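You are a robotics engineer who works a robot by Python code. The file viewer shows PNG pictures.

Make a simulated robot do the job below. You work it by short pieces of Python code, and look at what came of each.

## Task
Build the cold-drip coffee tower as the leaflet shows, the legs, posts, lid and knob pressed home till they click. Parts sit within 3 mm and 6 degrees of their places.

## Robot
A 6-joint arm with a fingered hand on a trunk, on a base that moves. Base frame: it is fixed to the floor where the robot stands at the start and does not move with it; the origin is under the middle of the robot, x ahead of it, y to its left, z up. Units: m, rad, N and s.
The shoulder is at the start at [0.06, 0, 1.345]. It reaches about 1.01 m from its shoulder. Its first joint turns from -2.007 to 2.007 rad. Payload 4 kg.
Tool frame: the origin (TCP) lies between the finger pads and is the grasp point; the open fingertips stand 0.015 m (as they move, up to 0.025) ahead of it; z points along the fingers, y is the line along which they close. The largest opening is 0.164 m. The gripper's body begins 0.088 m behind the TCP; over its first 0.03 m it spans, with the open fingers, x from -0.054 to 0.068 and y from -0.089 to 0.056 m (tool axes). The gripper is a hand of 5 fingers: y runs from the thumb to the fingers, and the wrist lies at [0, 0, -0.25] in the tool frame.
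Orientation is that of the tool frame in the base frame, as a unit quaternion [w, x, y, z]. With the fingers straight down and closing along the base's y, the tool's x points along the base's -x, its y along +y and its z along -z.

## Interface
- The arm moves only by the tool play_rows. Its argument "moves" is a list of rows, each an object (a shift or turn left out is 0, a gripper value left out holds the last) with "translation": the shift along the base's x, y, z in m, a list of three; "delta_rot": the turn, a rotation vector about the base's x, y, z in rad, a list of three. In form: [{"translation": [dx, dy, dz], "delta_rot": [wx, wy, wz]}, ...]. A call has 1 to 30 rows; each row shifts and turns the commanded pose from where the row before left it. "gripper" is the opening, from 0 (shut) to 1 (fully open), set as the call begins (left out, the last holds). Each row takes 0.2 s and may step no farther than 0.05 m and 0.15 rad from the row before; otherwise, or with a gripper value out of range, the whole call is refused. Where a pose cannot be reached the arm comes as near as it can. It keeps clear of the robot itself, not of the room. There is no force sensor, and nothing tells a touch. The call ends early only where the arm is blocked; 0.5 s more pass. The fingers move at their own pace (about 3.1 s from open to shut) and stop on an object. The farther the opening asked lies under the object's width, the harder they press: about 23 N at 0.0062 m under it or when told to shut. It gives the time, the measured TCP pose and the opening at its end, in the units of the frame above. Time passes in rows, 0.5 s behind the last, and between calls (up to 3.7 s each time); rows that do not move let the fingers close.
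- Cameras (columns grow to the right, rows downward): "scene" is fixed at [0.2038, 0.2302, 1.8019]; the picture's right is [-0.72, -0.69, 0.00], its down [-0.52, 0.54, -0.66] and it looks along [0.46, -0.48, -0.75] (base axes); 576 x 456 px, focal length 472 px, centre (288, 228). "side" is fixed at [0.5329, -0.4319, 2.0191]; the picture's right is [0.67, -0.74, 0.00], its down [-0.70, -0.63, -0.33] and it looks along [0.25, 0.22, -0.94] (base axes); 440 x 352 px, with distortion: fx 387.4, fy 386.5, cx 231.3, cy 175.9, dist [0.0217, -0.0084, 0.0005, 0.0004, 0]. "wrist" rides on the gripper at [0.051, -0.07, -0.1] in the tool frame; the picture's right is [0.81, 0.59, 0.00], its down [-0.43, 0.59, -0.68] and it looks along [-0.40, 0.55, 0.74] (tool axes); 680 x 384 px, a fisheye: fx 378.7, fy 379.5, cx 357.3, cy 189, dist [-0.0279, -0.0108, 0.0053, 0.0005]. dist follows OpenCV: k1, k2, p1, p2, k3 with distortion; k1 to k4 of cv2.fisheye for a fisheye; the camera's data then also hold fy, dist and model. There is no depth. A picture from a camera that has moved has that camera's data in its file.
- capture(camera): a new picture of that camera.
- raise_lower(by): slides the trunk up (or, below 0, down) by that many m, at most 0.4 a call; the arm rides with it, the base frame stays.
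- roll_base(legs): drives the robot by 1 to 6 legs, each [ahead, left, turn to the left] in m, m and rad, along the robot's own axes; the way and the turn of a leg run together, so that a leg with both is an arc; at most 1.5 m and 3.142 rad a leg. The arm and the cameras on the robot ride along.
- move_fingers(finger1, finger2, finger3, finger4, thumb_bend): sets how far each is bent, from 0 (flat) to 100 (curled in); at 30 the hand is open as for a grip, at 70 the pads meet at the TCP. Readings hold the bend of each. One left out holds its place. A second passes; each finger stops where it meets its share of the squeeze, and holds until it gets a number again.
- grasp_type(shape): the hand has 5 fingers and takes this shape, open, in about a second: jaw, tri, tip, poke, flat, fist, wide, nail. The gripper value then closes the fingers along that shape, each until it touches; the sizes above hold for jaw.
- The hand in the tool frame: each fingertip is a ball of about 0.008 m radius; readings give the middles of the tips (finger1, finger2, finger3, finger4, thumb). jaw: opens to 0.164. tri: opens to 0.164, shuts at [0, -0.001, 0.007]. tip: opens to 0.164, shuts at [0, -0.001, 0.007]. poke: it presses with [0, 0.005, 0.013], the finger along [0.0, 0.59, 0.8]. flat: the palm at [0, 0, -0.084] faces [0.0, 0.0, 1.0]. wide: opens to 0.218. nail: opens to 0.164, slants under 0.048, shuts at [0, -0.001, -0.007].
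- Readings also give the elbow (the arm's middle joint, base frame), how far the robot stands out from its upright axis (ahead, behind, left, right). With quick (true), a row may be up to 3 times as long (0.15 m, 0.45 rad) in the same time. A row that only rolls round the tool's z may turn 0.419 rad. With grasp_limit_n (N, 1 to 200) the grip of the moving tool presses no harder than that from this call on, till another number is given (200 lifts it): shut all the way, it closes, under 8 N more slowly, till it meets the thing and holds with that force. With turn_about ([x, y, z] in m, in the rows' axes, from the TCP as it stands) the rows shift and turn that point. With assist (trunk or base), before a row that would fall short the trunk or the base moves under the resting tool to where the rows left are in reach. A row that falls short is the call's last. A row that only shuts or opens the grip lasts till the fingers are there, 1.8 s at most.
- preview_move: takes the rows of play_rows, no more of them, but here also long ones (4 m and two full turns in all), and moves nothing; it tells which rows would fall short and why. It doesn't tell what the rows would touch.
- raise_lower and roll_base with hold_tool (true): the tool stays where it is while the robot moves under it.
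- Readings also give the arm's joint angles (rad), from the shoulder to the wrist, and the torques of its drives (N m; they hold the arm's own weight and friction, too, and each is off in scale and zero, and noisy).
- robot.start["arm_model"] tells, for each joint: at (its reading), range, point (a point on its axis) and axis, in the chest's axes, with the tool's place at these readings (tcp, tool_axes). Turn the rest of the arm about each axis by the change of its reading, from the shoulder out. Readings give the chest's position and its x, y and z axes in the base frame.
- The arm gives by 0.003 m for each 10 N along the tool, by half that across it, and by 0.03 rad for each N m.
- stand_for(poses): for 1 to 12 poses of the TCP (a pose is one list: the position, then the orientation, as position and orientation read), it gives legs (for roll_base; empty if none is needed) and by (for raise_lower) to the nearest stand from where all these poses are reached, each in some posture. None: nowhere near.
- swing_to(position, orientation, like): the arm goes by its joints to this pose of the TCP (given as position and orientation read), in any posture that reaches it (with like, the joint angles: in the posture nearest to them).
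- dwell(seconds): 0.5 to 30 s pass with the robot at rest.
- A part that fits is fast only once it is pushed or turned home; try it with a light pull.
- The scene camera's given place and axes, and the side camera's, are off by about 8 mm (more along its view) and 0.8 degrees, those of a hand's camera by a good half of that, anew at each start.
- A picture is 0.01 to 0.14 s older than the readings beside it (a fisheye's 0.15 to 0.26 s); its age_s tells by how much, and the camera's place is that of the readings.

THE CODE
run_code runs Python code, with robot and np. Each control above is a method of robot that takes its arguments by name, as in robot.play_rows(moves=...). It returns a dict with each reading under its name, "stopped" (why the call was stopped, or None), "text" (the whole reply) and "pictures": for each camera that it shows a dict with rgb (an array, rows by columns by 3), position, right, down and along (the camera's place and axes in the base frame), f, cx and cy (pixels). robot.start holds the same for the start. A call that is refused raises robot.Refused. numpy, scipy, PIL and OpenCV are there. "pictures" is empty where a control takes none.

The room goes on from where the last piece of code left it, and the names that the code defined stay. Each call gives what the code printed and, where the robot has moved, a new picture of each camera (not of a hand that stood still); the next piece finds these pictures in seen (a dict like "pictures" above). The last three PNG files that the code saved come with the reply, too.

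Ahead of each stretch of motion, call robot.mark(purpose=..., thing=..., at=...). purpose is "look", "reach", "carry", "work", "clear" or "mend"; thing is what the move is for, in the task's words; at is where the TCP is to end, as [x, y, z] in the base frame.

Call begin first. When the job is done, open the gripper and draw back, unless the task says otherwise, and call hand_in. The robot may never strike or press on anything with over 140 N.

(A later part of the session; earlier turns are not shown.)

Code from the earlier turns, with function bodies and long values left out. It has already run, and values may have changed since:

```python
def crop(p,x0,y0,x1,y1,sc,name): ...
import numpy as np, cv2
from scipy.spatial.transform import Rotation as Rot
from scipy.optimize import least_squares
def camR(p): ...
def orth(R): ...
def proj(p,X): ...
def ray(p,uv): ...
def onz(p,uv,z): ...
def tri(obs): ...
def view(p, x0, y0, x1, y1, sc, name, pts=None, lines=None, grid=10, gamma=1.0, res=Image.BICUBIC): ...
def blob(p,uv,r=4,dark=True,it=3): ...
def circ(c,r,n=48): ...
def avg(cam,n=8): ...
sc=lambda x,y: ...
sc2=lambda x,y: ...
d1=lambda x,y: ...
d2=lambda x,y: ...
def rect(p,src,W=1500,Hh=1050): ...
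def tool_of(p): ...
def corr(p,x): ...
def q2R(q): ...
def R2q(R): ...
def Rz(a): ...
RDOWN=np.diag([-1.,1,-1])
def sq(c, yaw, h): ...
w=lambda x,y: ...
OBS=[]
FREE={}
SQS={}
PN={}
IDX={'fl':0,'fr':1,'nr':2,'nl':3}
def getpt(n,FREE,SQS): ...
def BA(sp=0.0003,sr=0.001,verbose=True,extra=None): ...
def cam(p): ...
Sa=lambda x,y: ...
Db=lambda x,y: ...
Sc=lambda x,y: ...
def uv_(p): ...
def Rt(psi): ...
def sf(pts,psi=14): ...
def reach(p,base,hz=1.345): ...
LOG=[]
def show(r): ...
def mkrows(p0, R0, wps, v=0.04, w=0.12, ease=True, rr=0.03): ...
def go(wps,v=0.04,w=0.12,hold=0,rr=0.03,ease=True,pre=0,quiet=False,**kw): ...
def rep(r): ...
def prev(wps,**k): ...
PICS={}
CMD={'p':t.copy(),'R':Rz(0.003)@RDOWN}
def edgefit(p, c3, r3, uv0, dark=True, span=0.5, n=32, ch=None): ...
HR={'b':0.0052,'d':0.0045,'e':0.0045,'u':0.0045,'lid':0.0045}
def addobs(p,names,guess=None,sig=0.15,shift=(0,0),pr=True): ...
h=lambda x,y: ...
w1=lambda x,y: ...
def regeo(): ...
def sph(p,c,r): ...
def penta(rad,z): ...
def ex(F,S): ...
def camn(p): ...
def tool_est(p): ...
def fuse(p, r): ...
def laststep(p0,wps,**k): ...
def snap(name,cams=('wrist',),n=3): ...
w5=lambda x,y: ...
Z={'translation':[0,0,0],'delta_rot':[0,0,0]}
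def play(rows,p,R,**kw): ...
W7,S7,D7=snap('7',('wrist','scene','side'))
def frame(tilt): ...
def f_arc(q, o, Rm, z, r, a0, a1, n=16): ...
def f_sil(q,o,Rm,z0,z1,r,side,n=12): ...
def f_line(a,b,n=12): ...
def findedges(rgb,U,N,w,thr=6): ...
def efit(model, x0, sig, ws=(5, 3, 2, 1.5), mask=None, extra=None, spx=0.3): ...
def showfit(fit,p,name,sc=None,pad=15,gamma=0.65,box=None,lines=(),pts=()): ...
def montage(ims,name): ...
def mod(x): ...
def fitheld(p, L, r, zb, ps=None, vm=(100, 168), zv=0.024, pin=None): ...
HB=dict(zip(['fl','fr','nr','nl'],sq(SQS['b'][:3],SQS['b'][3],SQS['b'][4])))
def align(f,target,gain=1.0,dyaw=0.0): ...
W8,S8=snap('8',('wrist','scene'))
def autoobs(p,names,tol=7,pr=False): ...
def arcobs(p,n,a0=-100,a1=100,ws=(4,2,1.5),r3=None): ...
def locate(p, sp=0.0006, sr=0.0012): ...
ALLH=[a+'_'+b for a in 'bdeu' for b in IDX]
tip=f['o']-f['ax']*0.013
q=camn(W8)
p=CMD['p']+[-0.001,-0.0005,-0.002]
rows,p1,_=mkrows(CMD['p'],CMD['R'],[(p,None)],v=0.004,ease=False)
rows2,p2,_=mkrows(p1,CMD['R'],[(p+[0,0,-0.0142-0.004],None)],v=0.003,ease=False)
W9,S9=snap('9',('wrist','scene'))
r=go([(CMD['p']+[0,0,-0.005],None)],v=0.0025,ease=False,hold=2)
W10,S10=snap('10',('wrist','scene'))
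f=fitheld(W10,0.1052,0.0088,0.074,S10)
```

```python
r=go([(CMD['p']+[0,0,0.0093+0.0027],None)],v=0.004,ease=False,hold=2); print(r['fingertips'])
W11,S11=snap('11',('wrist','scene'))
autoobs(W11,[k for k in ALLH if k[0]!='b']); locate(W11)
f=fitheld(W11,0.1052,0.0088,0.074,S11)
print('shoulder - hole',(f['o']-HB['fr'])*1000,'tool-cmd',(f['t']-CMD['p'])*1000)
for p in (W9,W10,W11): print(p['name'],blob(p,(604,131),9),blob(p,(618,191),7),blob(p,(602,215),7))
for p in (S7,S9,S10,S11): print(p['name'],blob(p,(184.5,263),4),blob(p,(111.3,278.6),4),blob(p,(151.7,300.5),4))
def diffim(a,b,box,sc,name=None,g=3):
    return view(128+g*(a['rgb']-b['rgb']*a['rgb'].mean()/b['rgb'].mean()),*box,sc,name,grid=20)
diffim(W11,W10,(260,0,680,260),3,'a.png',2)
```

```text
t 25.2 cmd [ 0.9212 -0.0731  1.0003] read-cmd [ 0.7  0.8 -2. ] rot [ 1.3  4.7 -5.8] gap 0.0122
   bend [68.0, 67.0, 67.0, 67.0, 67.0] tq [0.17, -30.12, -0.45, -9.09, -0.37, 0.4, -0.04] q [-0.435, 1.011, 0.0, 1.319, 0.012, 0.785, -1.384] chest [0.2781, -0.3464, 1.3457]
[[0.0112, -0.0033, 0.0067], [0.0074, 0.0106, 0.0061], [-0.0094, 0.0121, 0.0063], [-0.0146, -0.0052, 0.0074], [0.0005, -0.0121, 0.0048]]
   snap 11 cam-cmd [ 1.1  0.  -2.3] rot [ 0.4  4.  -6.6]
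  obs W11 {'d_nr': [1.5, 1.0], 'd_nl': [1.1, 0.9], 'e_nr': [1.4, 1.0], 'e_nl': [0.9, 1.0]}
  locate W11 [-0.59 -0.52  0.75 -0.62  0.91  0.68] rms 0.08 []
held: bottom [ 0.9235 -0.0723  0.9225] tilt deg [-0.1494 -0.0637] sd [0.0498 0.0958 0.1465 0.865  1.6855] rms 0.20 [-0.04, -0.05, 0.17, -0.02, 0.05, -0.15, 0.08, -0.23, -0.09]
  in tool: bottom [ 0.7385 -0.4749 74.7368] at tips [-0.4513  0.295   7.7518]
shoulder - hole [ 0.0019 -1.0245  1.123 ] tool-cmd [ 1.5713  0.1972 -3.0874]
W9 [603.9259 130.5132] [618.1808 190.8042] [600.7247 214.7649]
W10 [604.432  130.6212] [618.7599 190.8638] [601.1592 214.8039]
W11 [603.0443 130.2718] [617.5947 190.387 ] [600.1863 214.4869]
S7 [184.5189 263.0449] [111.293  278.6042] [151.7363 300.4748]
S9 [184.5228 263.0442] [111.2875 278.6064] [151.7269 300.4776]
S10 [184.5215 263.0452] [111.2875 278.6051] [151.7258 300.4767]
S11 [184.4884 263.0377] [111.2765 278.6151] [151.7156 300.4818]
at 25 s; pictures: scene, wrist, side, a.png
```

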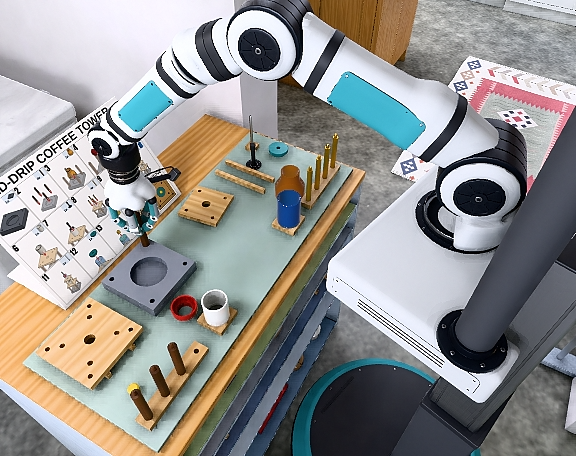

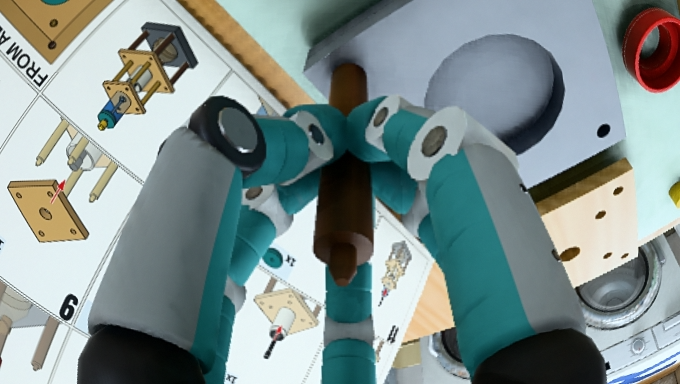

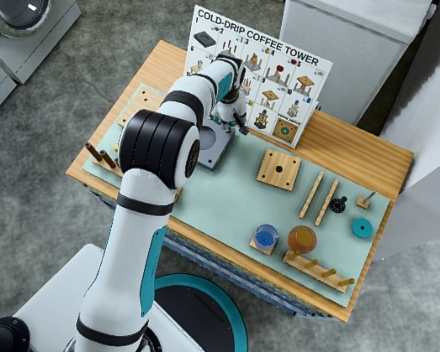

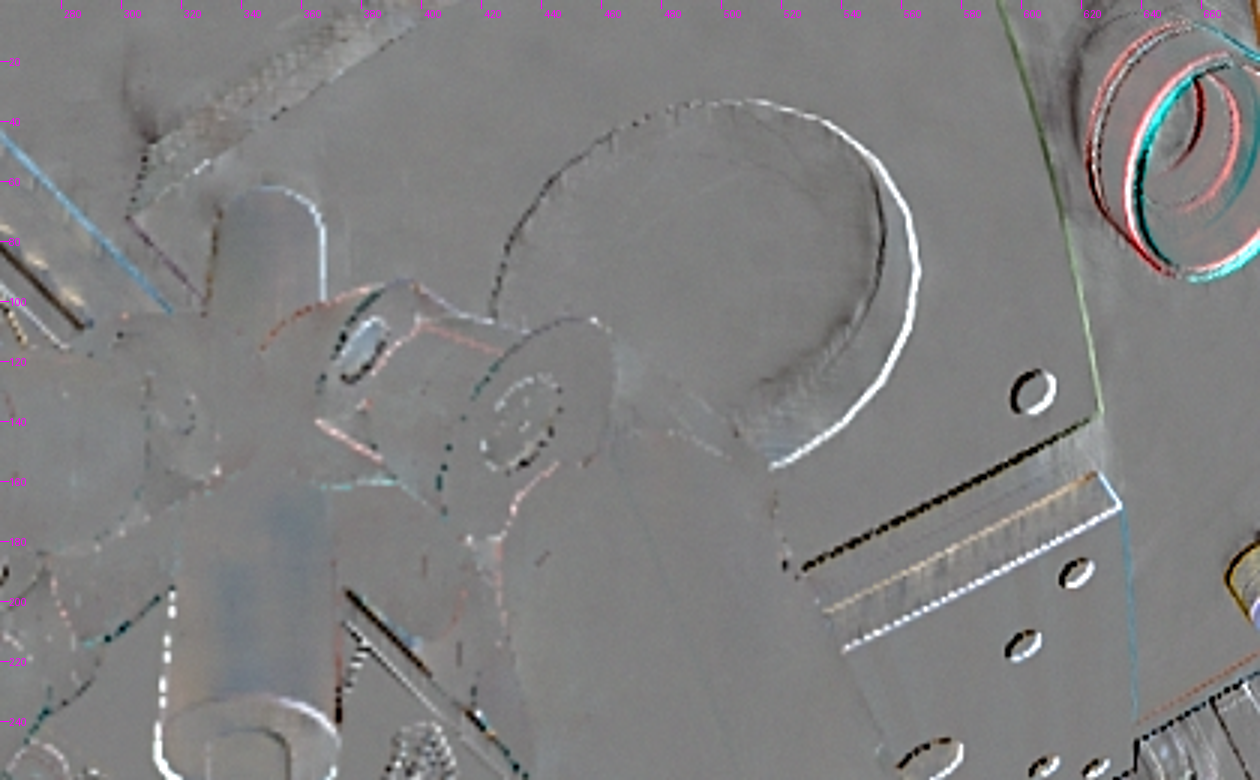

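```python
BA(sp=0.0006,sr=0.0012,verbose=1,extra=ex)
HB=dict(zip(['fl','fr','nr','nl'],sq(SQS['b'][:3],SQS['b'][3],SQS['b'][4])))
def seq(segs,hold=0,pre=0,**kw):
    # segs: list of (waypoints, dict of mkrows options), played as one flowing call
    p,R=CMD['p'],CMD['R']; rows=[Z]*pre
    for wps,o in segs:
        rr,p,R=mkrows(p,R,wps,**o); rows+=rr
    return play(rows+[Z]*hold,p,R,**kw)
def A3(p,z): return np.array([p[0],p[1],z])
def fl(p): return [float(x) for x in p]
def release_and_reach(thing,gp,R,relax,zclear,zover,grip,pre=2,hold=1,via=()):
    p=CMD['p']+[0,0,relax]
    robot.mark(purpose='clear',thing=thing[0],at=fl(A3(p,zclear)))
    seq([([(p,None)],dict(v=0.004,ease=False)),([(p,None)],dict())]*1+[([(p,None)],dict())]*(pre-1)+[([(A3(p,zclear),None)],dict(v=0.025))],gripper=grip)
    robot.mark(purpose='reach',thing=thing[1],at=fl(gp))
    return seq([(list(via)+[(A3(gp,zover),R),(gp,None)],dict(v=0.035,rr=0.025))],hold=hold)
gp=A3((FREE['leg2top']+FREE['leg2bot'])/2,0.980)-[0.0009,0.0013,0]
p=CMD['p']+[0,0,-0.002]
robot.mark(purpose='clear',thing='first leg',at=fl(A3(p,1.07)))
r=seq([([(p,None)],dict(v=0.004,ease=False))],hold=1,gripper=0.26)
robot.mark(purpose='reach',thing='second leg',at=fl(gp))
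r=seq([([(A3(p,1.085),None),(A3(gp,1.07),Rt(14)),(gp,None)],dict(v=0.035,rr=0.022))],hold=2)
W12,S12=snap('12',('wrist','scene'))
autoobs(W12,ALLH); locate(W12)
def fitstand(p,o0,L,r,top_only=False):
    q=camn(p); t,R=tool_est(p)
    def mod(x):
        o=x[:3]; Rm=frame(x[3:5])
        F=[(p,q,f_sil(q,o,Rm,0.004,L-0.003,r,s,40)) for s in (1,-1)]+[(p,q,f_arc(q,o,Rm,0,r,-75,75))]
        F+=[(p,q,f_arc(q,o,Rm,L,r,85,130,8)),(p,q,f_arc(q,o,Rm,L,r,-130,-85,8)),(p,q,f_arc(q,o,Rm,L,r,-70,70),0.4)]
        return F
    f=efit(mod,list(o0)+[0,0],[.004,.004,.001,.004,.004],ws=(8,5,3,2,1.5)); x=f['x']; f['o']=x[:3]; f['ax']=frame(x[3:5])[:,2]; f['t']=t; f['R']=R
    f['off']=x[:3]+f['ax']*(t[2]-0.007-x[2])-(t+R@np.array([0,0,0.007]))
    print('stand',x[:3],'tilt',np.degrees(x[3:5]),'rms %.2f'%f['rms'],'axis - tips mm',f['off']*1000,'tool-cmd',(t-CMD['p'])*1000); return f
f=fitstand(W12,FREE['leg2bot'],0.1052,0.0088); showfit(f,W12,'a.png',sc=4)
```

```text
cost 63.223489097973385
scene [ 0.0103  0.0027  0.0005  0.0068 -0.0184 -0.0049] [0.0022 0.0016 0.0016 0.0017 0.0019 0.0013]
side [ 0.0006  0.0065  0.0041 -0.     -0.0019 -0.001 ] [0.0035 0.0033 0.0017 0.0027 0.0028 0.0013]
wrist [ 0.0034 -0.0007  0.0021  0.0059 -0.0056 -0.0067] [0.0007 0.0008 0.0014 0.0008 0.0009 0.001 ]
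b [ 0.8523 -0.0292  0.9225  0.2413  0.0579] [0.0009 0.0013 0.0011 0.0012 0.0001]
d [0.8023 0.1549 0.9188 0.2453 0.0579 0.038 ] [0.0009 0.0014 0.0011 0.0012 0.0001 0.0001]
u [ 0.9371 -0.2684  0.9028  0.3986  0.0379] [0.001  0.0013 0.0012 0.0022 0.0001]
scene S0 rms 0.37 [('world', [-1.3, -0.09]), ('world', [1.06, 0.34]), ('world', [1.6, 0.9])] 
side D0 rms 0.13 [] 
wrist W0 rms 0.14 [] [ 0.2   0.28 -0.01  0.97 -0.51  0.32]
wrist W1 rms 0.46 [('b_nr', [0.37, 0.78]), ('b_fr', [-0.73, -0.23])] [-0.74  0.27 -0.35  2.38  1.06 -2.29]
wrist W2 rms 0.13 [] [ 0.71  0.83  1.31  0.26 -0.69  0.36]
wrist W3 rms 0.13 [] [-1.09 -0.54 -0.89 -1.46  0.76  0.48]
wrist W4 rms 0.11 [] [ 0.25  0.06 -0.05 -1.05 -0.21 -0.51]
wrist W5 rms 0.19 [] [ 0.09  3.38 -4.56 -0.92 -0.49  0.24]
wrist W5b rms 0.10 [] [-0.06  0.17  0.06  0.85 -0.21  0.44]
wrist W6 rms 0.07 [] [-0.05  0.23 -0.26  0.38 -0.48  0.1 ]
wrist W7 rms 0.06 [] [ 1.61 -0.24 -0.49  0.07 -1.8  -0.28]
scene S7 rms 0.08 [] 
wrist W8 rms 0.07 [] [-0.23 -0.41  0.44  0.39  0.61 -0.73]
wrist W9 rms 0.06 [] [-0.2  -0.26  0.35 -0.56  0.78  0.25]
wrist W10 rms 0.04 [] [-0.33 -0.26  0.31 -0.3   0.68  0.22]
wrist W11 rms 0.07 [] [-0.07 -0.18  0.29 -0.36  0.09  0.51]
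t 26.1 cmd [ 0.9212 -0.0731  0.9983] read-cmd [ 1.7 -0.1 -1. ] rot [ 1.3  4.7 -5.8] gap 0.0186
   bend [67.0, 66.0, 64.0, 65.0, 65.0] tq [-0.46, -26.63, -0.21, -8.29, -0.2, 0.1, -0.03] q [-0.435, 1.011, 0.0, 1.318, 0.012, 0.787, -1.384] chest [0.2786, -0.3469, 1.3453]
t 30.1 cmd [0.6171 0.0664 0.98  ] read-cmd [ 1.   0.  -1.4] rot [-2.2  1.7  0.1] gap 0.0427
   bend [59.0, 59.0, 60.0, 60.0, 60.0] tq [-0.89, -22.35, -0.44, -5.88, 0.02, -0.01, -0.1] q [-0.97, 0.782, 0.0, 1.873, -0.002, 0.489, -0.845] chest [0.2761, -0.3455, 1.3443]
   snap 12 cam-cmd [ 1.3 -0.5 -1.6] rot [-0.5 -2.5  1.9]
  obs W12 {'b_fl': [0.2, 1.3], 'b_nl': [0.6, 1.4], 'd_nl': [0.5, 1.4], 'e_nl': [0.4, 1.3]}
  locate W12 [-0.39 -0.63 -0.09 -1.59 -0.06  0.02] rms 0.09 []
stand [0.6179 0.0675 0.9047] tilt [-0.1872 -0.1692] rms 0.20 axis - tips mm [-0.6797  2.0136 -0.0007] tool-cmd [ 1.2394 -1.0201 -1.9813]
at 30 s; pictures: scene, wrist, side, a.png
```

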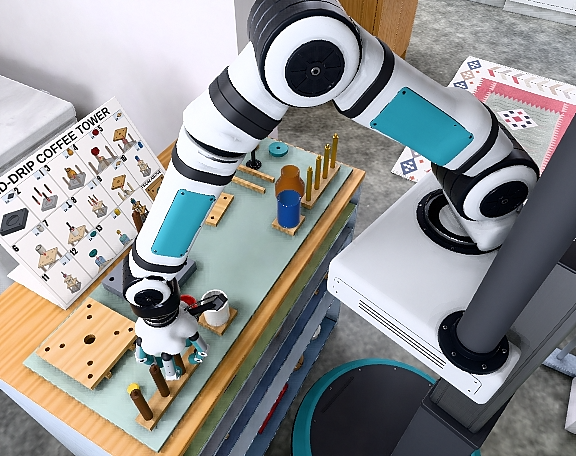

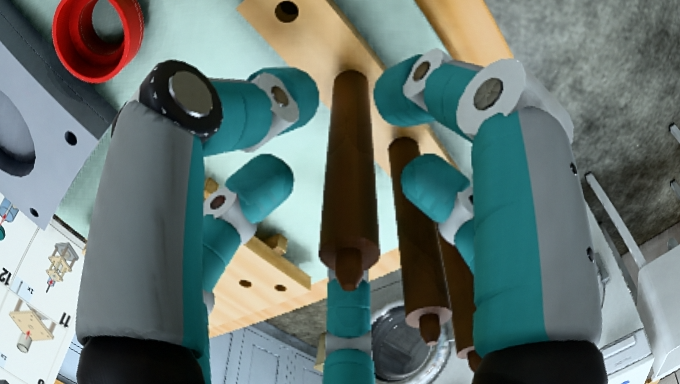

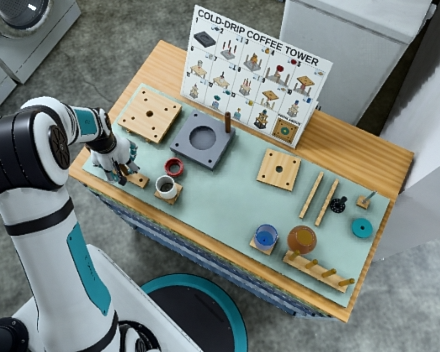

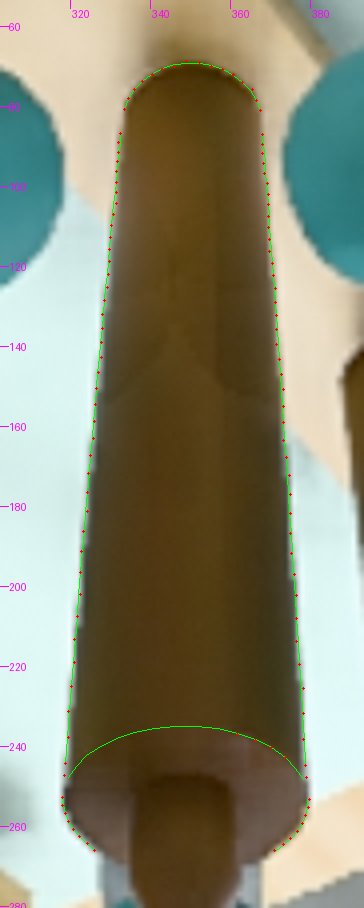

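```python
def grab_carry(thing,off,tgt,zlift,R=None,via=(),v=0.035,nslow=3,hold=2):
    r=seq([([(CMD['p']+off,None)],dict(v=0.004,ease=False))],hold=3,gripper=0.0)
    if r['finger_gap']>0.02: r=seq([],hold=2)
    robot.mark(purpose='carry',thing=thing,at=fl(tgt))
    p=CMD['p'].copy()
    return seq([([(p+[0,0,0.007*nslow],None)],dict(v=0.007,ease=False)),([(A3(p,zlift),None)]+list(via)+[(A3(tgt,max(zlift,tgt[2]+0.015)),R),(tgt,None)],dict(v=v,rr=0.02))],hold=hold)
tgt=HB['fl']+[-0.0012,-0.0005,0.074+0.021]
r=grab_carry('second leg',np.array([-0.001,0.0016,0]),tgt,1.04)
def check_hover(name,hole,L=0.1052,rad=0.0088,zb=0.074,peg=0.013,arc=(-90,90),lm=None,vm=(100,168)):
    W,S=snap(name,('wrist','scene'))
    autoobs(W,[k for k in (lm or ALLH) if k!=hole]); locate(W); fh=arcobs(W,hole,*arc); locate(W)
    f=fitheld(W,L,rad,zb,None,vm=vm); H=getpt(hole,FREE,SQS)
    tip=f['o']-f['ax']*peg; print('peg tip - hole',(tip-H)*1000,'tool-cmd',(f['t']-CMD['p'])*1000)
    q=camn(W); qs=cam(S); u=proj(qs,H)[0]
    montage([showfit(f,W,None,sc=3.3,box=(290,20,410,300),lines=[proj(q,circ(H,0.0053))]),showfit(f,W,None,sc=8,box=(320,35,380,110),lines=[proj(q,circ(H,0.0053)),proj(q,circ(tip,0.003))]),
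      view(S,u[0]-20,u[1]-28,u[0]+15,u[1]+10,12,None,lines=[proj(qs,circ(f['o']-f['ax']*z,rr)) for z,rr in ((0,rad),(peg,0.003))]+[proj(qs,f_sil(qs,f['o'],frame(f['x'][3:5]),0,0.03,rad,s)) for s in (1,-1)],gamma=0.7)],'a.png')
    return f,H
f,H=check_hover('13','b_fl')
```

```text
t 31.4 cmd [0.6161 0.068  0.98  ] read-cmd [ 1.5  1.3 -1.3] rot [0.  0.  0.1] gap 0.0111
   bend [66.0, 66.0, 65.0, 65.0, 67.0] tq [-0.53, -21.44, -0.33, -5.5, -0.01, 0.23, -0.1] q [-0.974, 0.782, 0.0, 1.869, -0.002, 0.49, -0.841] chest [0.2761, -0.3455, 1.3443]
t 34.7 cmd [0.8935 0.0403 1.0175] read-cmd [ 0.2  0.8 -0.6] rot [-2.2  1.7  0.1] gap 0.0001
   bend [70.0, 65.0, 68.0, 67.0, 70.0] tq [-0.71, -28.68, -0.36, -8.97, -0.08, 0.03, -0.01] q [-0.609, 1.082, 0.0, 1.122, -0.002, 0.937, -1.208] chest [0.2779, -0.3451, 1.3444]
   snap 13 cam-cmd [ 0.9  1.6 -0.6] rot [ 0.9 -1.4  1.3]
  obs W13 {'d_nr': [-0.3, 1.9], 'd_nl': [-0.4, 1.2], 'e_nr': [-0.3, 1.9]}
  locate W13 [-0.02 -0.95 -0.52 -0.51 -0.29  0.11] rms 0.07 []
  arc b_fl [347.0324  65.8622] off mm [-0.2093 -0.0394] rms 0.10
  locate W13 [-0.15 -0.78 -0.7  -0.63 -0.33  0.59] rms 0.07 []
held: bottom [0.8958 0.0407 0.9406] tilt deg [-1.4631  0.3097] sd [0.1209 0.3494 0.3152 1.563  3.5662] rms 0.54 [-0.02, 0.02, None, 0.63, -0.45, -0.03, 0.12]
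  in tool: bottom [-2.0567 -0.1822 76.2045] at tips [-0.4712  0.5184  9.2269]
peg tip - hole [ 1.3854 -0.2127  5.1111] tool-cmd [ 0.2114  0.1116 -0.6887]
at 35 s; pictures: scene, wrist, side, a.png
```

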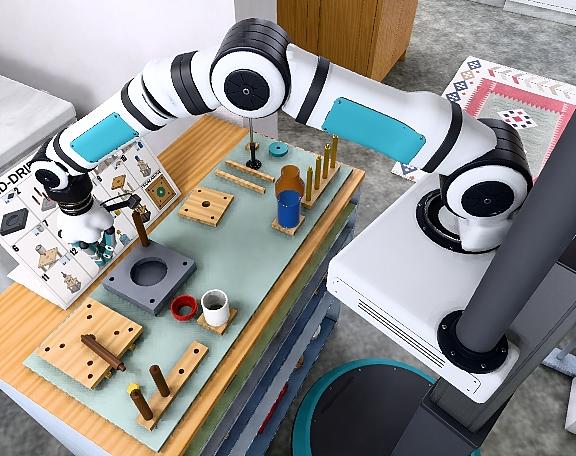

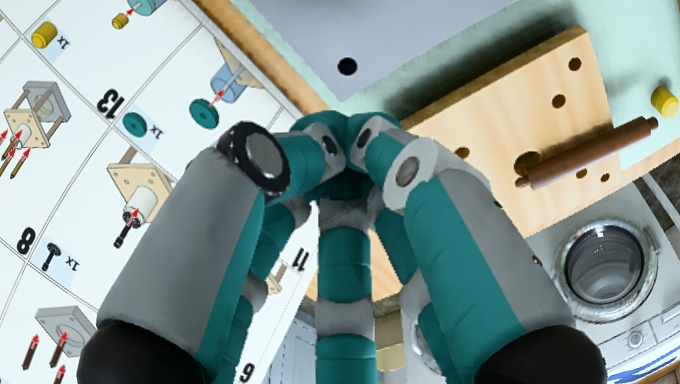

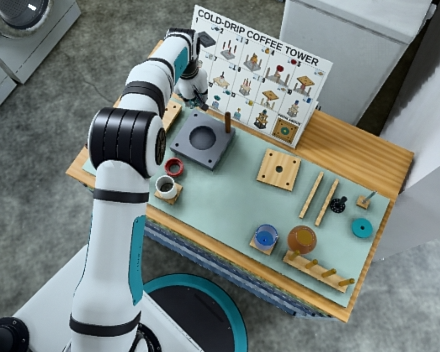

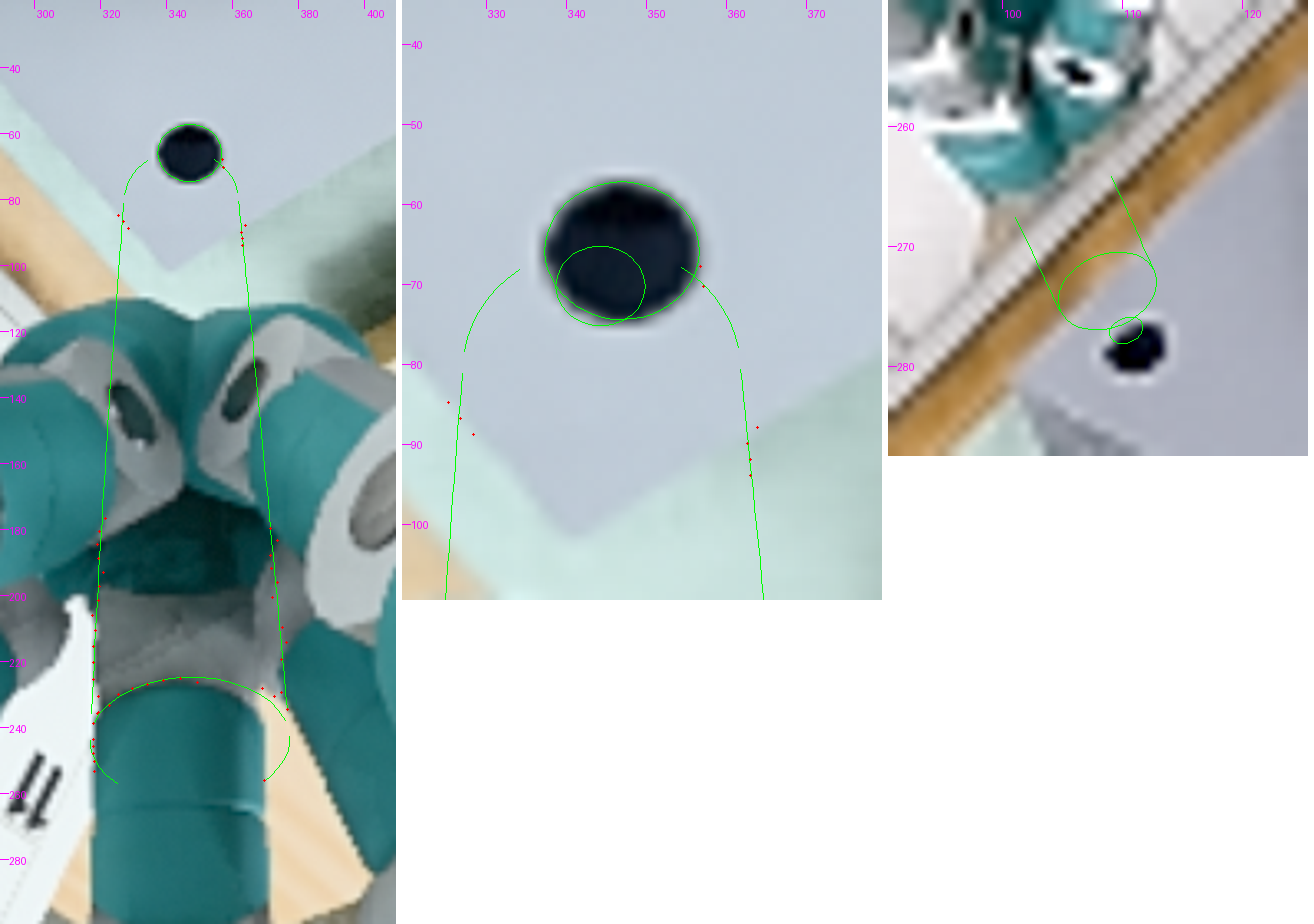

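```python
rg=LOG[-2]; print(rg['text']); print(LOG[-1]['fingertips'])
pg=rg['pictures']['wrist']
view(pg,200,20,500,330,3.5,'a.png',grid=20,gamma=0.6)
Wn,Sn,Dn=snap('14',('wrist','scene','side'))
print(np.abs(Sn['rgb']-PICS['S13']['rgb'])[300:400,50:150].max())
view(Sn,30,295,170,410,8,'b.png',gamma=0.8)
view(Wn,480,20,680,240,5,'c.png',gamma=0.8)
```

```text
time_s: 31.4
position: [0.6176, 0.0693, 0.9787]
orientation: [0.0, -0.122, 0.993, 0.0]
finger_gap: 0.0111
shape: jaw
bend: [66.0, 66.0, 65.0, 65.0, 67.0]
fingertips: [[0.0149, -0.0049, 0.0067], [0.0096, 0.0117, 0.0085], [-0.0089, 0.0126, 0.0085], [-0.0155, -0.0049, 0.0072], [0.0, -0.0147, 0.007]]
joint angles: [-0.974, 0.782, 0.0, 1.869, -0.002, 0.49, -0.841]
joint torques: [-0.53, -21.44, -0.33, -5.5, -0.01, 0.23, -0.1]
elbow: [0.488, -0.1192, 1.5684]
joints allow a turn about the tool's z of: [3.84, -2.094]
trunk travel left (down, up): [-0.873, 0.117]
robot x, y, heading: [0.2724, -0.3493, 0.002]
stands out: [0.403, 0.321, 0.479, 0.308]
chest position: [0.2761, -0.3455, 1.3443]
chest axes: [[1.0, 0.0, -0.0008], [0.0, 1.0, -0.0026], [0.0008, 0.0026, 1.0]]
[[0.0059, -0.0007, 0.0081], [0.004, 0.0086, 0.0109], [-0.0035, 0.0027, 0.0104], [-0.0089, -0.0053, 0.0099], [0.0004, -0.0076, 0.0071]]
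Traceback (most recent call last):
  File "code34", line 3, in <module>
    pg=rg['pictures']['wrist']
       ~~~~~~~~~~~~~~^^^^^^^^^
KeyError: 'wrist'
at 35 s; pictures: none, as the robot has not moved
```

```python
print([ (r['time_s'],list(r['pictures'])) for r in LOG[-6:]])
Wn,Sn,Dn=snap('14',('wrist','scene','side'))
print(np.abs(Sn['rgb']-PICS['S13']['rgb'])[300:400,50:150].max())
view(Sn,30,295,170,410,8,'b.png',gamma=0.8)
view(Wn,480,20,680,240,5,'c.png',gamma=0.8)
view(Sn,100,310,230,440,8,'a.png',gamma=0.8)
```

```text
[(23.7, []), (25.2, []), (26.1, []), (30.1, []), (31.4, []), (34.7, [])]
   snap 14 cam-cmd [ 0.9  1.6 -0.6] rot [ 0.9 -1.4  1.3]
2.6666666666666856
at 35 s; pictures: b.png, c.png, a.png
```

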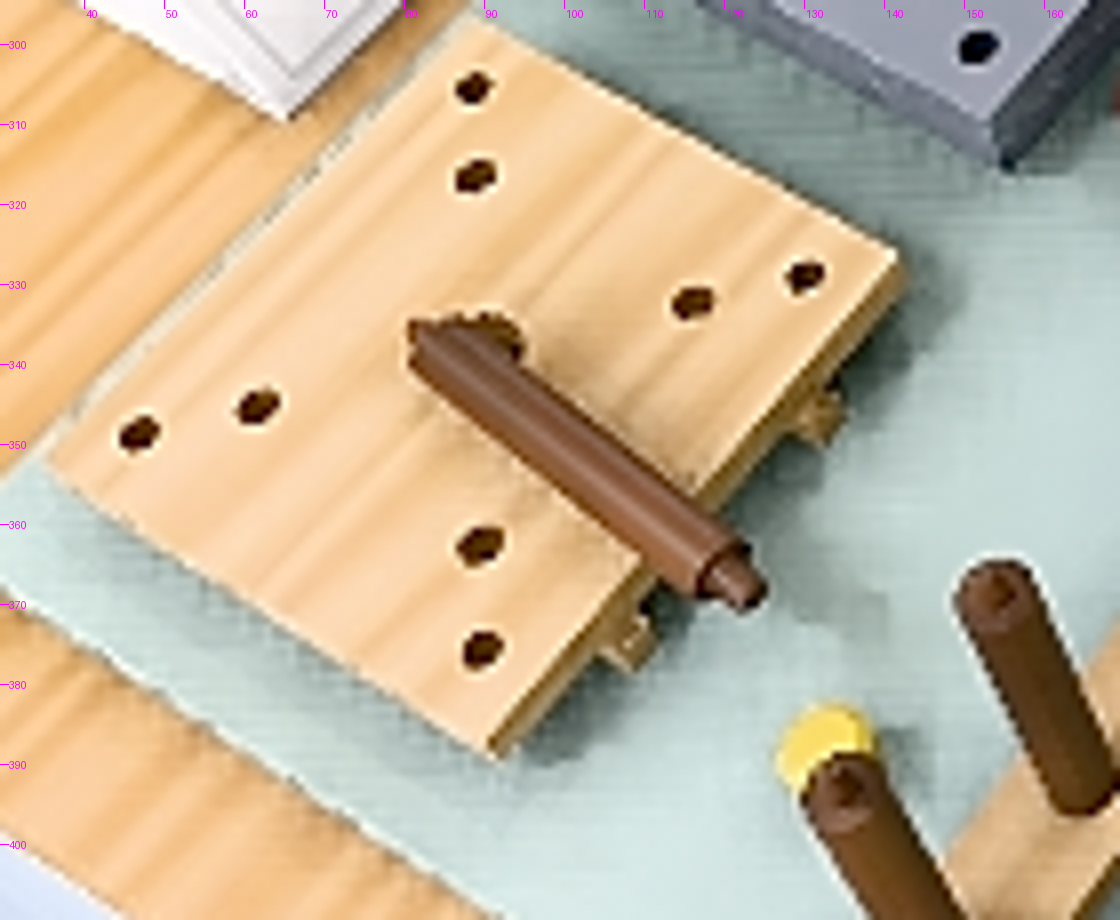

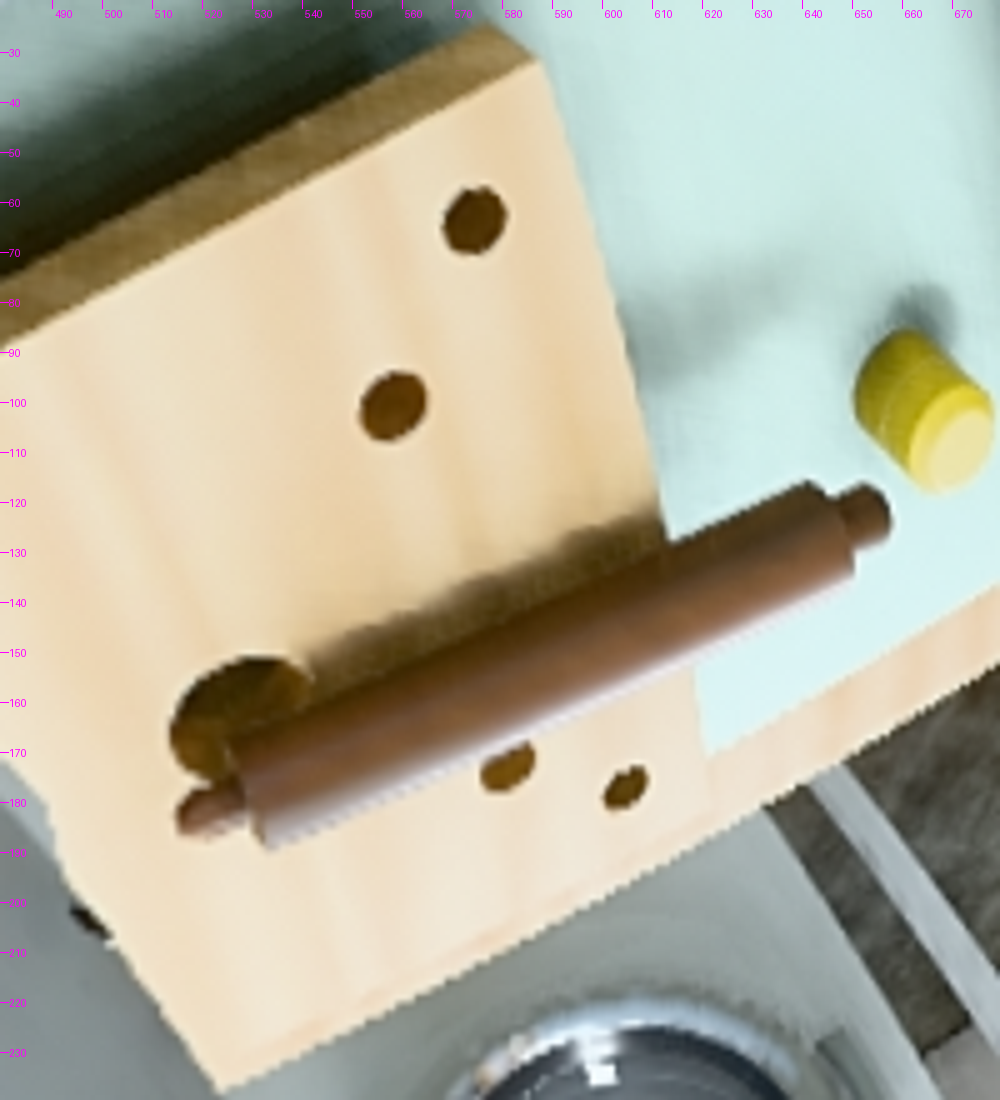

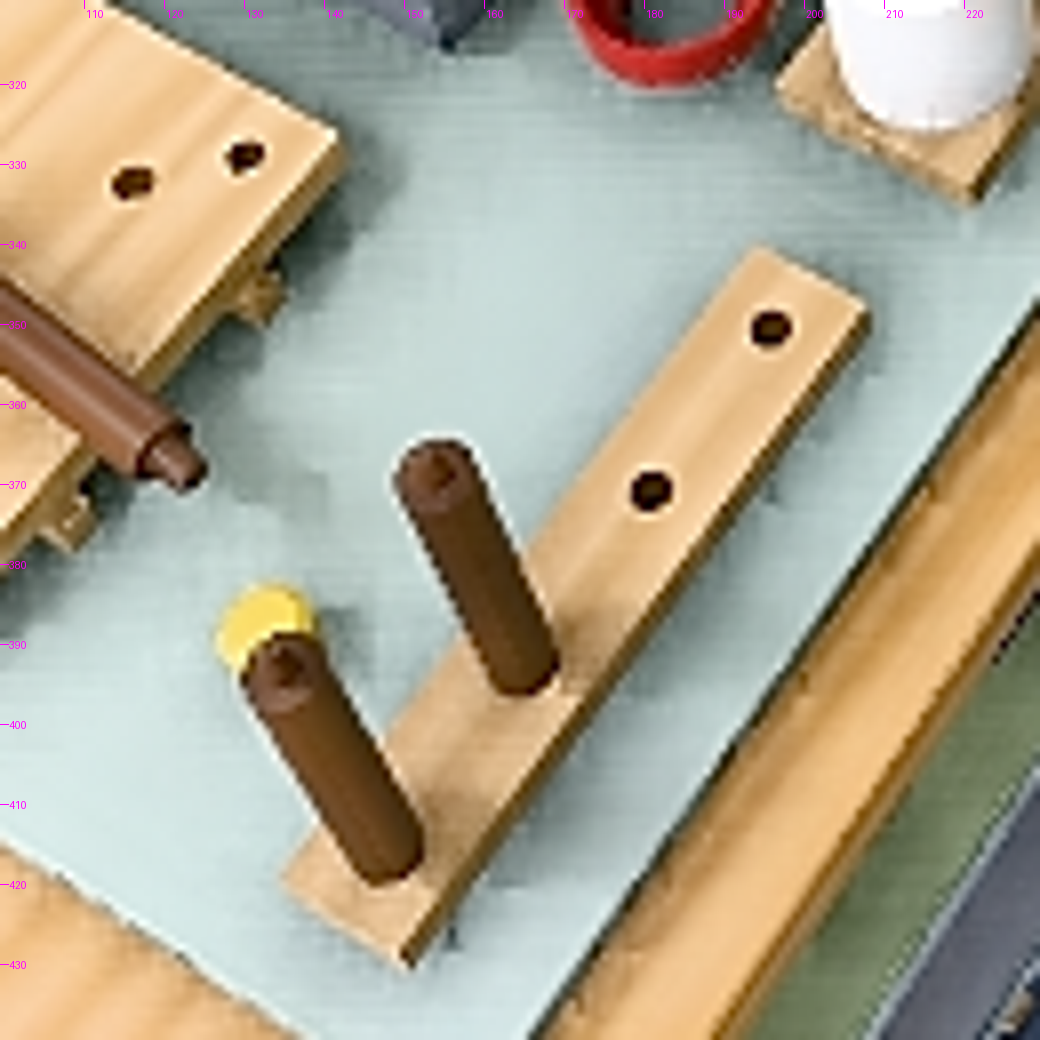

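```python
W14,S14=PICS['W14'],PICS['S14']
autoobs(W14,ALLH); locate(W14); autoobs(S14,ALLH)
q=camn(W14); qs=cam(S14); zl=SQS['d'][2]+0.009
wa=lambda x,y:(480+x/5-.5,20+y/5-.5); sa=lambda x,y:(30+x/8-.5,295+y/8-.5)
B=tri([(q,wa(828,527)),(qs,sa(722,568))]); T=tri([(q,wa(247,794)),(qs,sa(432,345))]); print(B,T,zl)
def axframe(a):
    a=a/np.linalg.norm(a); x=np.cross([0,1.,0.01],a) if abs(a[1])<0.9 else np.cross([1.,0,0],a); x/=np.linalg.norm(x); return np.stack([x,np.cross(a,x),a],1)
def mod(x):
    o=x[:3]; Rm=axframe(np.array([np.cos(x[3]),np.sin(x[3]),x[4]])); F=[]
    for p,qq in ((W14,q),(S14,qs)):
        F+=[(p,qq,f_sil(qq,o,Rm,0.004,0.1,0.0088,s,30)) for s in (1,-1)]
    F+=[(W14,q,f_arc(q,o,Rm,0.1052,0.0088,40,85,6)),(W14,q,f_arc(q,o,Rm,0.1052,0.0088,-85,-40,6)),(S14,qs,f_arc(qs,o,Rm,0,0.0088,-80,80,10))]
    return F
d=T[0]-B[0]
fL=efit(mod,list(A3(B[0],zl))+[np.arctan2(d[1],d[0]),0],[.004,.004,.001,.05,.005],ws=(4,3,2,1.5)); x=fL['x']; print(x,np.degrees(x[3]),fL['rms'],fL['mean'])
LB=x[:3]; LA=np.array([np.cos(x[3]),np.sin(x[3]),0]); print('bottom',LB,uv_(LB),'top',LB+LA*0.1052,uv_(LB+LA*0.1052))
Rm=axframe(LA)
montage([showfit(fL,W14,None,sc=5,pad=22,lines=[proj(q,f_arc(q,LB,Rm,z,rr,-180,180,30)) for z,rr in ((-0.013,0.003),(-0.011,0.0048),(0.1052+0.011,0.002))]),showfit(fL,S14,None,sc=8,pad=10)],'a.png')
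# arm kinematics
AM=robot.start['arm_model']; JP=np.array(AM['point']); JA=np.array(AM['axis']); J0=np.array(AM['at']); JR=np.array(AM['range'])
def FK(qj,chest,yaw=0.003,allp=False):
    R=np.eye(3); t=np.zeros(3); P=[]
    for i in range(7):
        P.append(R@JP[i]+t)
        if i==2: continue
        Ri=Rot.from_rotvec(JA[i]/np.linalg.norm(JA[i])*(qj[i]-J0[i])).as_matrix(); t=t+R@(JP[i]-Ri@JP[i]); R=R@Ri
    Rb=Rz(yaw); p=Rb@(R@np.array(AM['tcp'])+t)+chest; Ro=Rb@R@orth(np.array(AM['tool_axes']).T)
    return (p,Ro,np.array(P)@Rb.T+chest) if allp else (p,Ro)
def IK(p,R,q0,chest):
    idx=[0,1,3,4,5,6]
    def f(x):
        qq=np.zeros(7); qq[idx]=x; a,b=FK(qq,chest); return np.concatenate([a-p,0.3*Rot.from_matrix(b@R.T).as_rotvec()])
    s=least_squares(f,np.array(q0)[idx]); qq=np.zeros(7); qq[idx]=s.x; return qq,s.cost
r=LOG[-1]; print(FK(np.array(r['joint angles']),np.array(r['chest position']))[0],r['position'])
def Rh(beta,pitch=90):  # hand pitched forward from straight down, heading beta
    return Rz(np.radians(beta))@Rot.from_rotvec([0,-np.radians(pitch),0]).as_matrix()@RDOWN
print(Rh(0))
for beta in (28,35,45):
  for dz in (0.15,0.2,0.25,0.3):
    ch=np.array([0.2765,-0.3465,1.345-dz]); qq,c=IK(A3(HB['nr'],1.008),Rh(beta),[-0.4,1,0,2.0,0,-1.2,-1.57],ch); print(beta,dz,qq,round(c,8))
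```

```text
obs W14 {'b_fl': [0.3, 2.2], 'd_nr': [-0.3, 1.9], 'd_nl': [-0.4, 1.2], 'e_nr': [-0.3, 1.9]}
  locate W14 [-0.16 -0.89 -0.75 -0.64 -0.17 -0.05] rms 0.05 []
  obs S14 {'b_fl': [0.0, -0.2], 'b_nr': [0.1, -0.1], 'b_nl': [0.1, -0.0], 'd_fl': [0.1, -0.1], 'd_fr': [-0.0, -0.0], 'd_nr': [-0.0, 0.0], 'd_nl': [0.0, 0.0], 'e_fl': [0.2, 0.0], 'e_fr': [0.1, -0.1], 'e_nr': [-0.1, 0.0], 'e_nl': [0.0, 0.1], 'u_fl': [0.1, -0.1], 'u_fr': [-0.1, -0.1], 'u_nr': [0.1, -0.1], 'u_nl': [-0.1, 0.0]}
(array([0.7018, 0.1457, 0.9279]), [array([-0.35,  0.93]), array([ 0.42, -0.02])]) (array([0.8057, 0.1616, 0.9279]), [array([-0.61,  1.25]), array([0.51, 0.12])]) 0.9277551312970851
[0.7012 0.1469 0.9277 0.1355 0.0032] 7.763503990038719 0.09359180734991451 [-0.03, 0.06, 0.01, 0.01, 0.14, -1.05, -0.16]
bottom [0.7012 0.1469 0.9277] [ 0.7159 -0.0271  0.9277] top [0.8055 0.1611 0.9277] [ 0.8205 -0.0386  0.9277]
[0.8933 0.0452 1.0181] [0.8937, 0.0411, 1.0169]
[[-0.  0.  1.]
 [ 0.  1.  0.]
 [-1.  0. -0.]]
28 0.15 [-0.4686  0.7966  0.      2.4293 -0.0171 -1.655  -1.5716] 0.0
28 0.2 [-0.4685  0.6143  0.      2.5023 -0.0171 -1.5456 -1.5698] 0.0
28 0.25 [-0.4684  0.4245  0.      2.5556 -0.0175 -1.4093 -1.5674] 0.0
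28 0.3 [-0.4683  0.2346  0.      2.5865 -0.0183 -1.2502 -1.5644] 0.0
35 0.15 [-0.3628  0.7969  0.      2.4193 -0.2456 -1.6431 -1.5883] 0.0
35 0.2 [-0.3627  0.6162  0.      2.4917 -0.2452 -1.538  -1.562 ] 0.0
35 0.25 [-0.3626  0.4287  0.      2.5445 -0.2486 -1.4074 -1.5289] 0.0
35 0.3 [-0.3625  0.2413  0.      2.575  -0.2583 -1.2555 -1.4885] 0.0
45 0.15 [-0.2274  0.7995  0.      2.3762 -0.5551 -1.5998 -1.5881] 0.0
45 0.2 [-0.2273  0.6255  0.      2.4461 -0.5561 -1.5114 -1.5332] 0.0
45 0.25 [-0.2273  0.4467  0.      2.4969 -0.5639 -1.4029 -1.4648] 0.0
45 0.3 [-0.2272  0.2694  0.      2.526  -0.5829 -1.2783 -1.3823] 0.0
at 35 s; pictures: a.png
```

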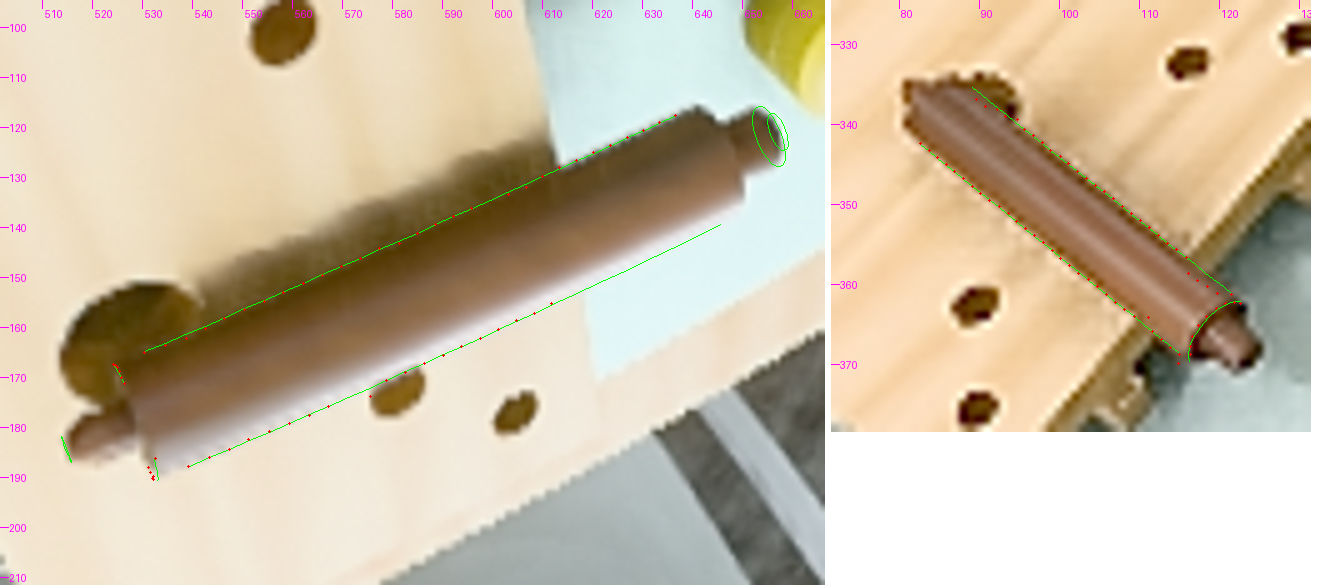

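```python
psiL=np.degrees(fL['x'][3]); gL=LB+LA*0.084; gL[2]=0.9277+0.0070
robot.mark(purpose='mend',thing='fallen second leg',at=fl(gL))
r=robot.move_fingers(finger1=41,finger2=57,finger3=57,finger4=36,thumb_bend=57); print(r['bend'],r['fingertips'])
r=seq([([(A3(gL,1.0),Rt(psiL)),(A3(gL,gL[2]+0.035),None)],dict(v=0.025,rr=0.03))],hold=2); print(r['fingertips'])
W15,S15=snap('15',('wrist','scene'))
autoobs(W15,ALLH); locate(W15)
q=camn(W15); t,R=tool_est(W15); Rm=axframe(LA)
view(W15,0,0,680,384,2,'a.png',grid=50,lines=[proj(q,f_sil(q,LB,Rm,0,0.1052,0.0088,s)) for s in (1,-1)]); print('tool-cmd',(t-CMD['p'])*1000)
```

```text
[61.0, 59.0, 60.0, 58.0, 56.0] [[0.0224, -0.0065, 0.0087], [0.0135, 0.0169, 0.0151], [-0.0127, 0.0171, 0.0146], [-0.0274, -0.0086, 0.012], [-0.0005, -0.0372, 0.0058]]
t 38.7 cmd [0.7845 0.1582 0.9697] read-cmd [ 0.3  1.7 -0.4] rot [-4.1  1.7 -3.4] gap 0.0506
   bend [41.0, 50.0, 56.0, 36.0, 56.0] tq [-0.86, -29.0, -0.33, -8.93, 0.01, 0.1, -0.09] q [-0.846, 1.164, 0.0, 1.096, 0.0, 0.881, -0.855] chest [0.277, -0.3456, 1.346]
[[0.0641, -0.0204, 0.0065], [0.0268, 0.0372, 0.0124], [-0.0221, 0.0293, 0.0064], [-0.0725, -0.0243, 0.0065], [-0.0005, -0.0371, 0.0073]]
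   snap 15 cam-cmd [-0.7  1.2 -0.1] rot [-1.5  0.9 -4.2]
  obs W15 {'b_fl': [0.2, 0.9], 'd_fl': [0.3, 0.8], 'd_nl': [0.7, 1.0], 'e_fl': [0.5, 0.8], 'e_nl': [0.6, 1.2]}
  locate W15 [-0.23 -0.51 -0.    0.06  0.32 -0.  ] rms 0.09 []
tool-cmd [-0.1407  1.0112 -0.5708]
at 39 s; pictures: scene, wrist, side, a.png
```

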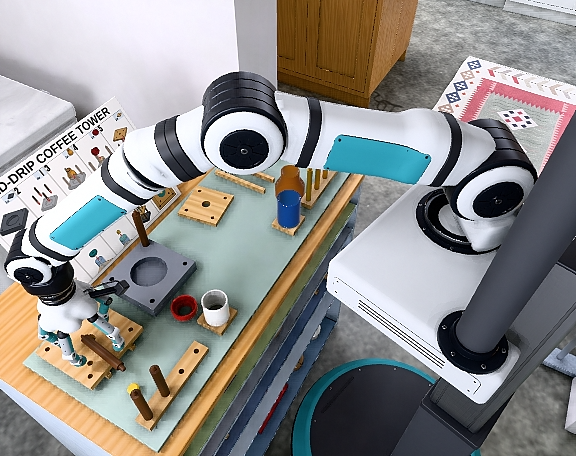

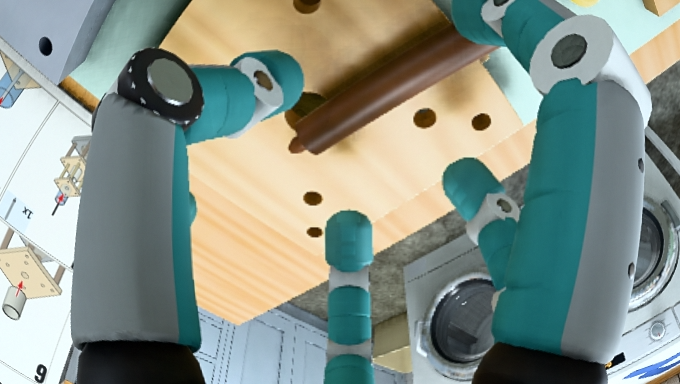

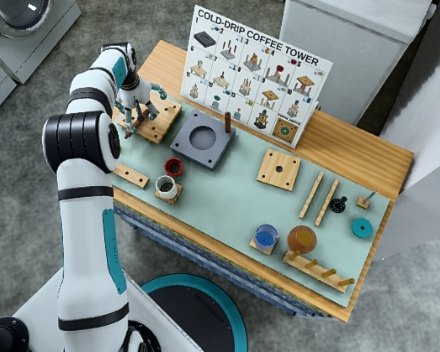

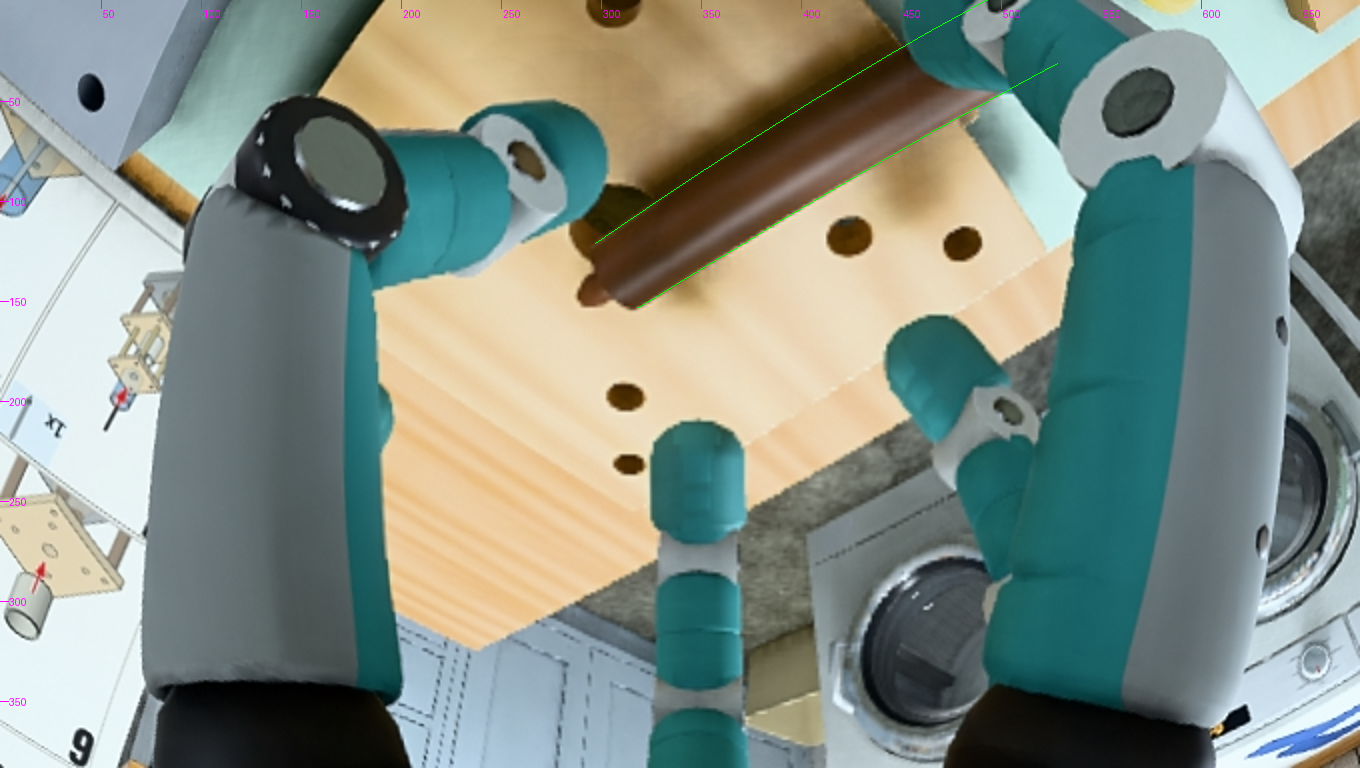

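```python
r=robot.move_fingers(finger2=58,finger3=58,thumb_bend=59); print(r['bend'],r['fingertips'],r['finger_gap'])
```

```text
[41.0, 57.0, 57.0, 36.0, 59.0] [[0.0641, -0.0204, 0.0065], [0.0201, 0.0278, 0.008], [-0.0205, 0.0279, 0.0072], [-0.0725, -0.0243, 0.0065], [0.0, -0.0309, 0.0065]] 0.0496
at 40 s; pictures: scene, wrist, side
```

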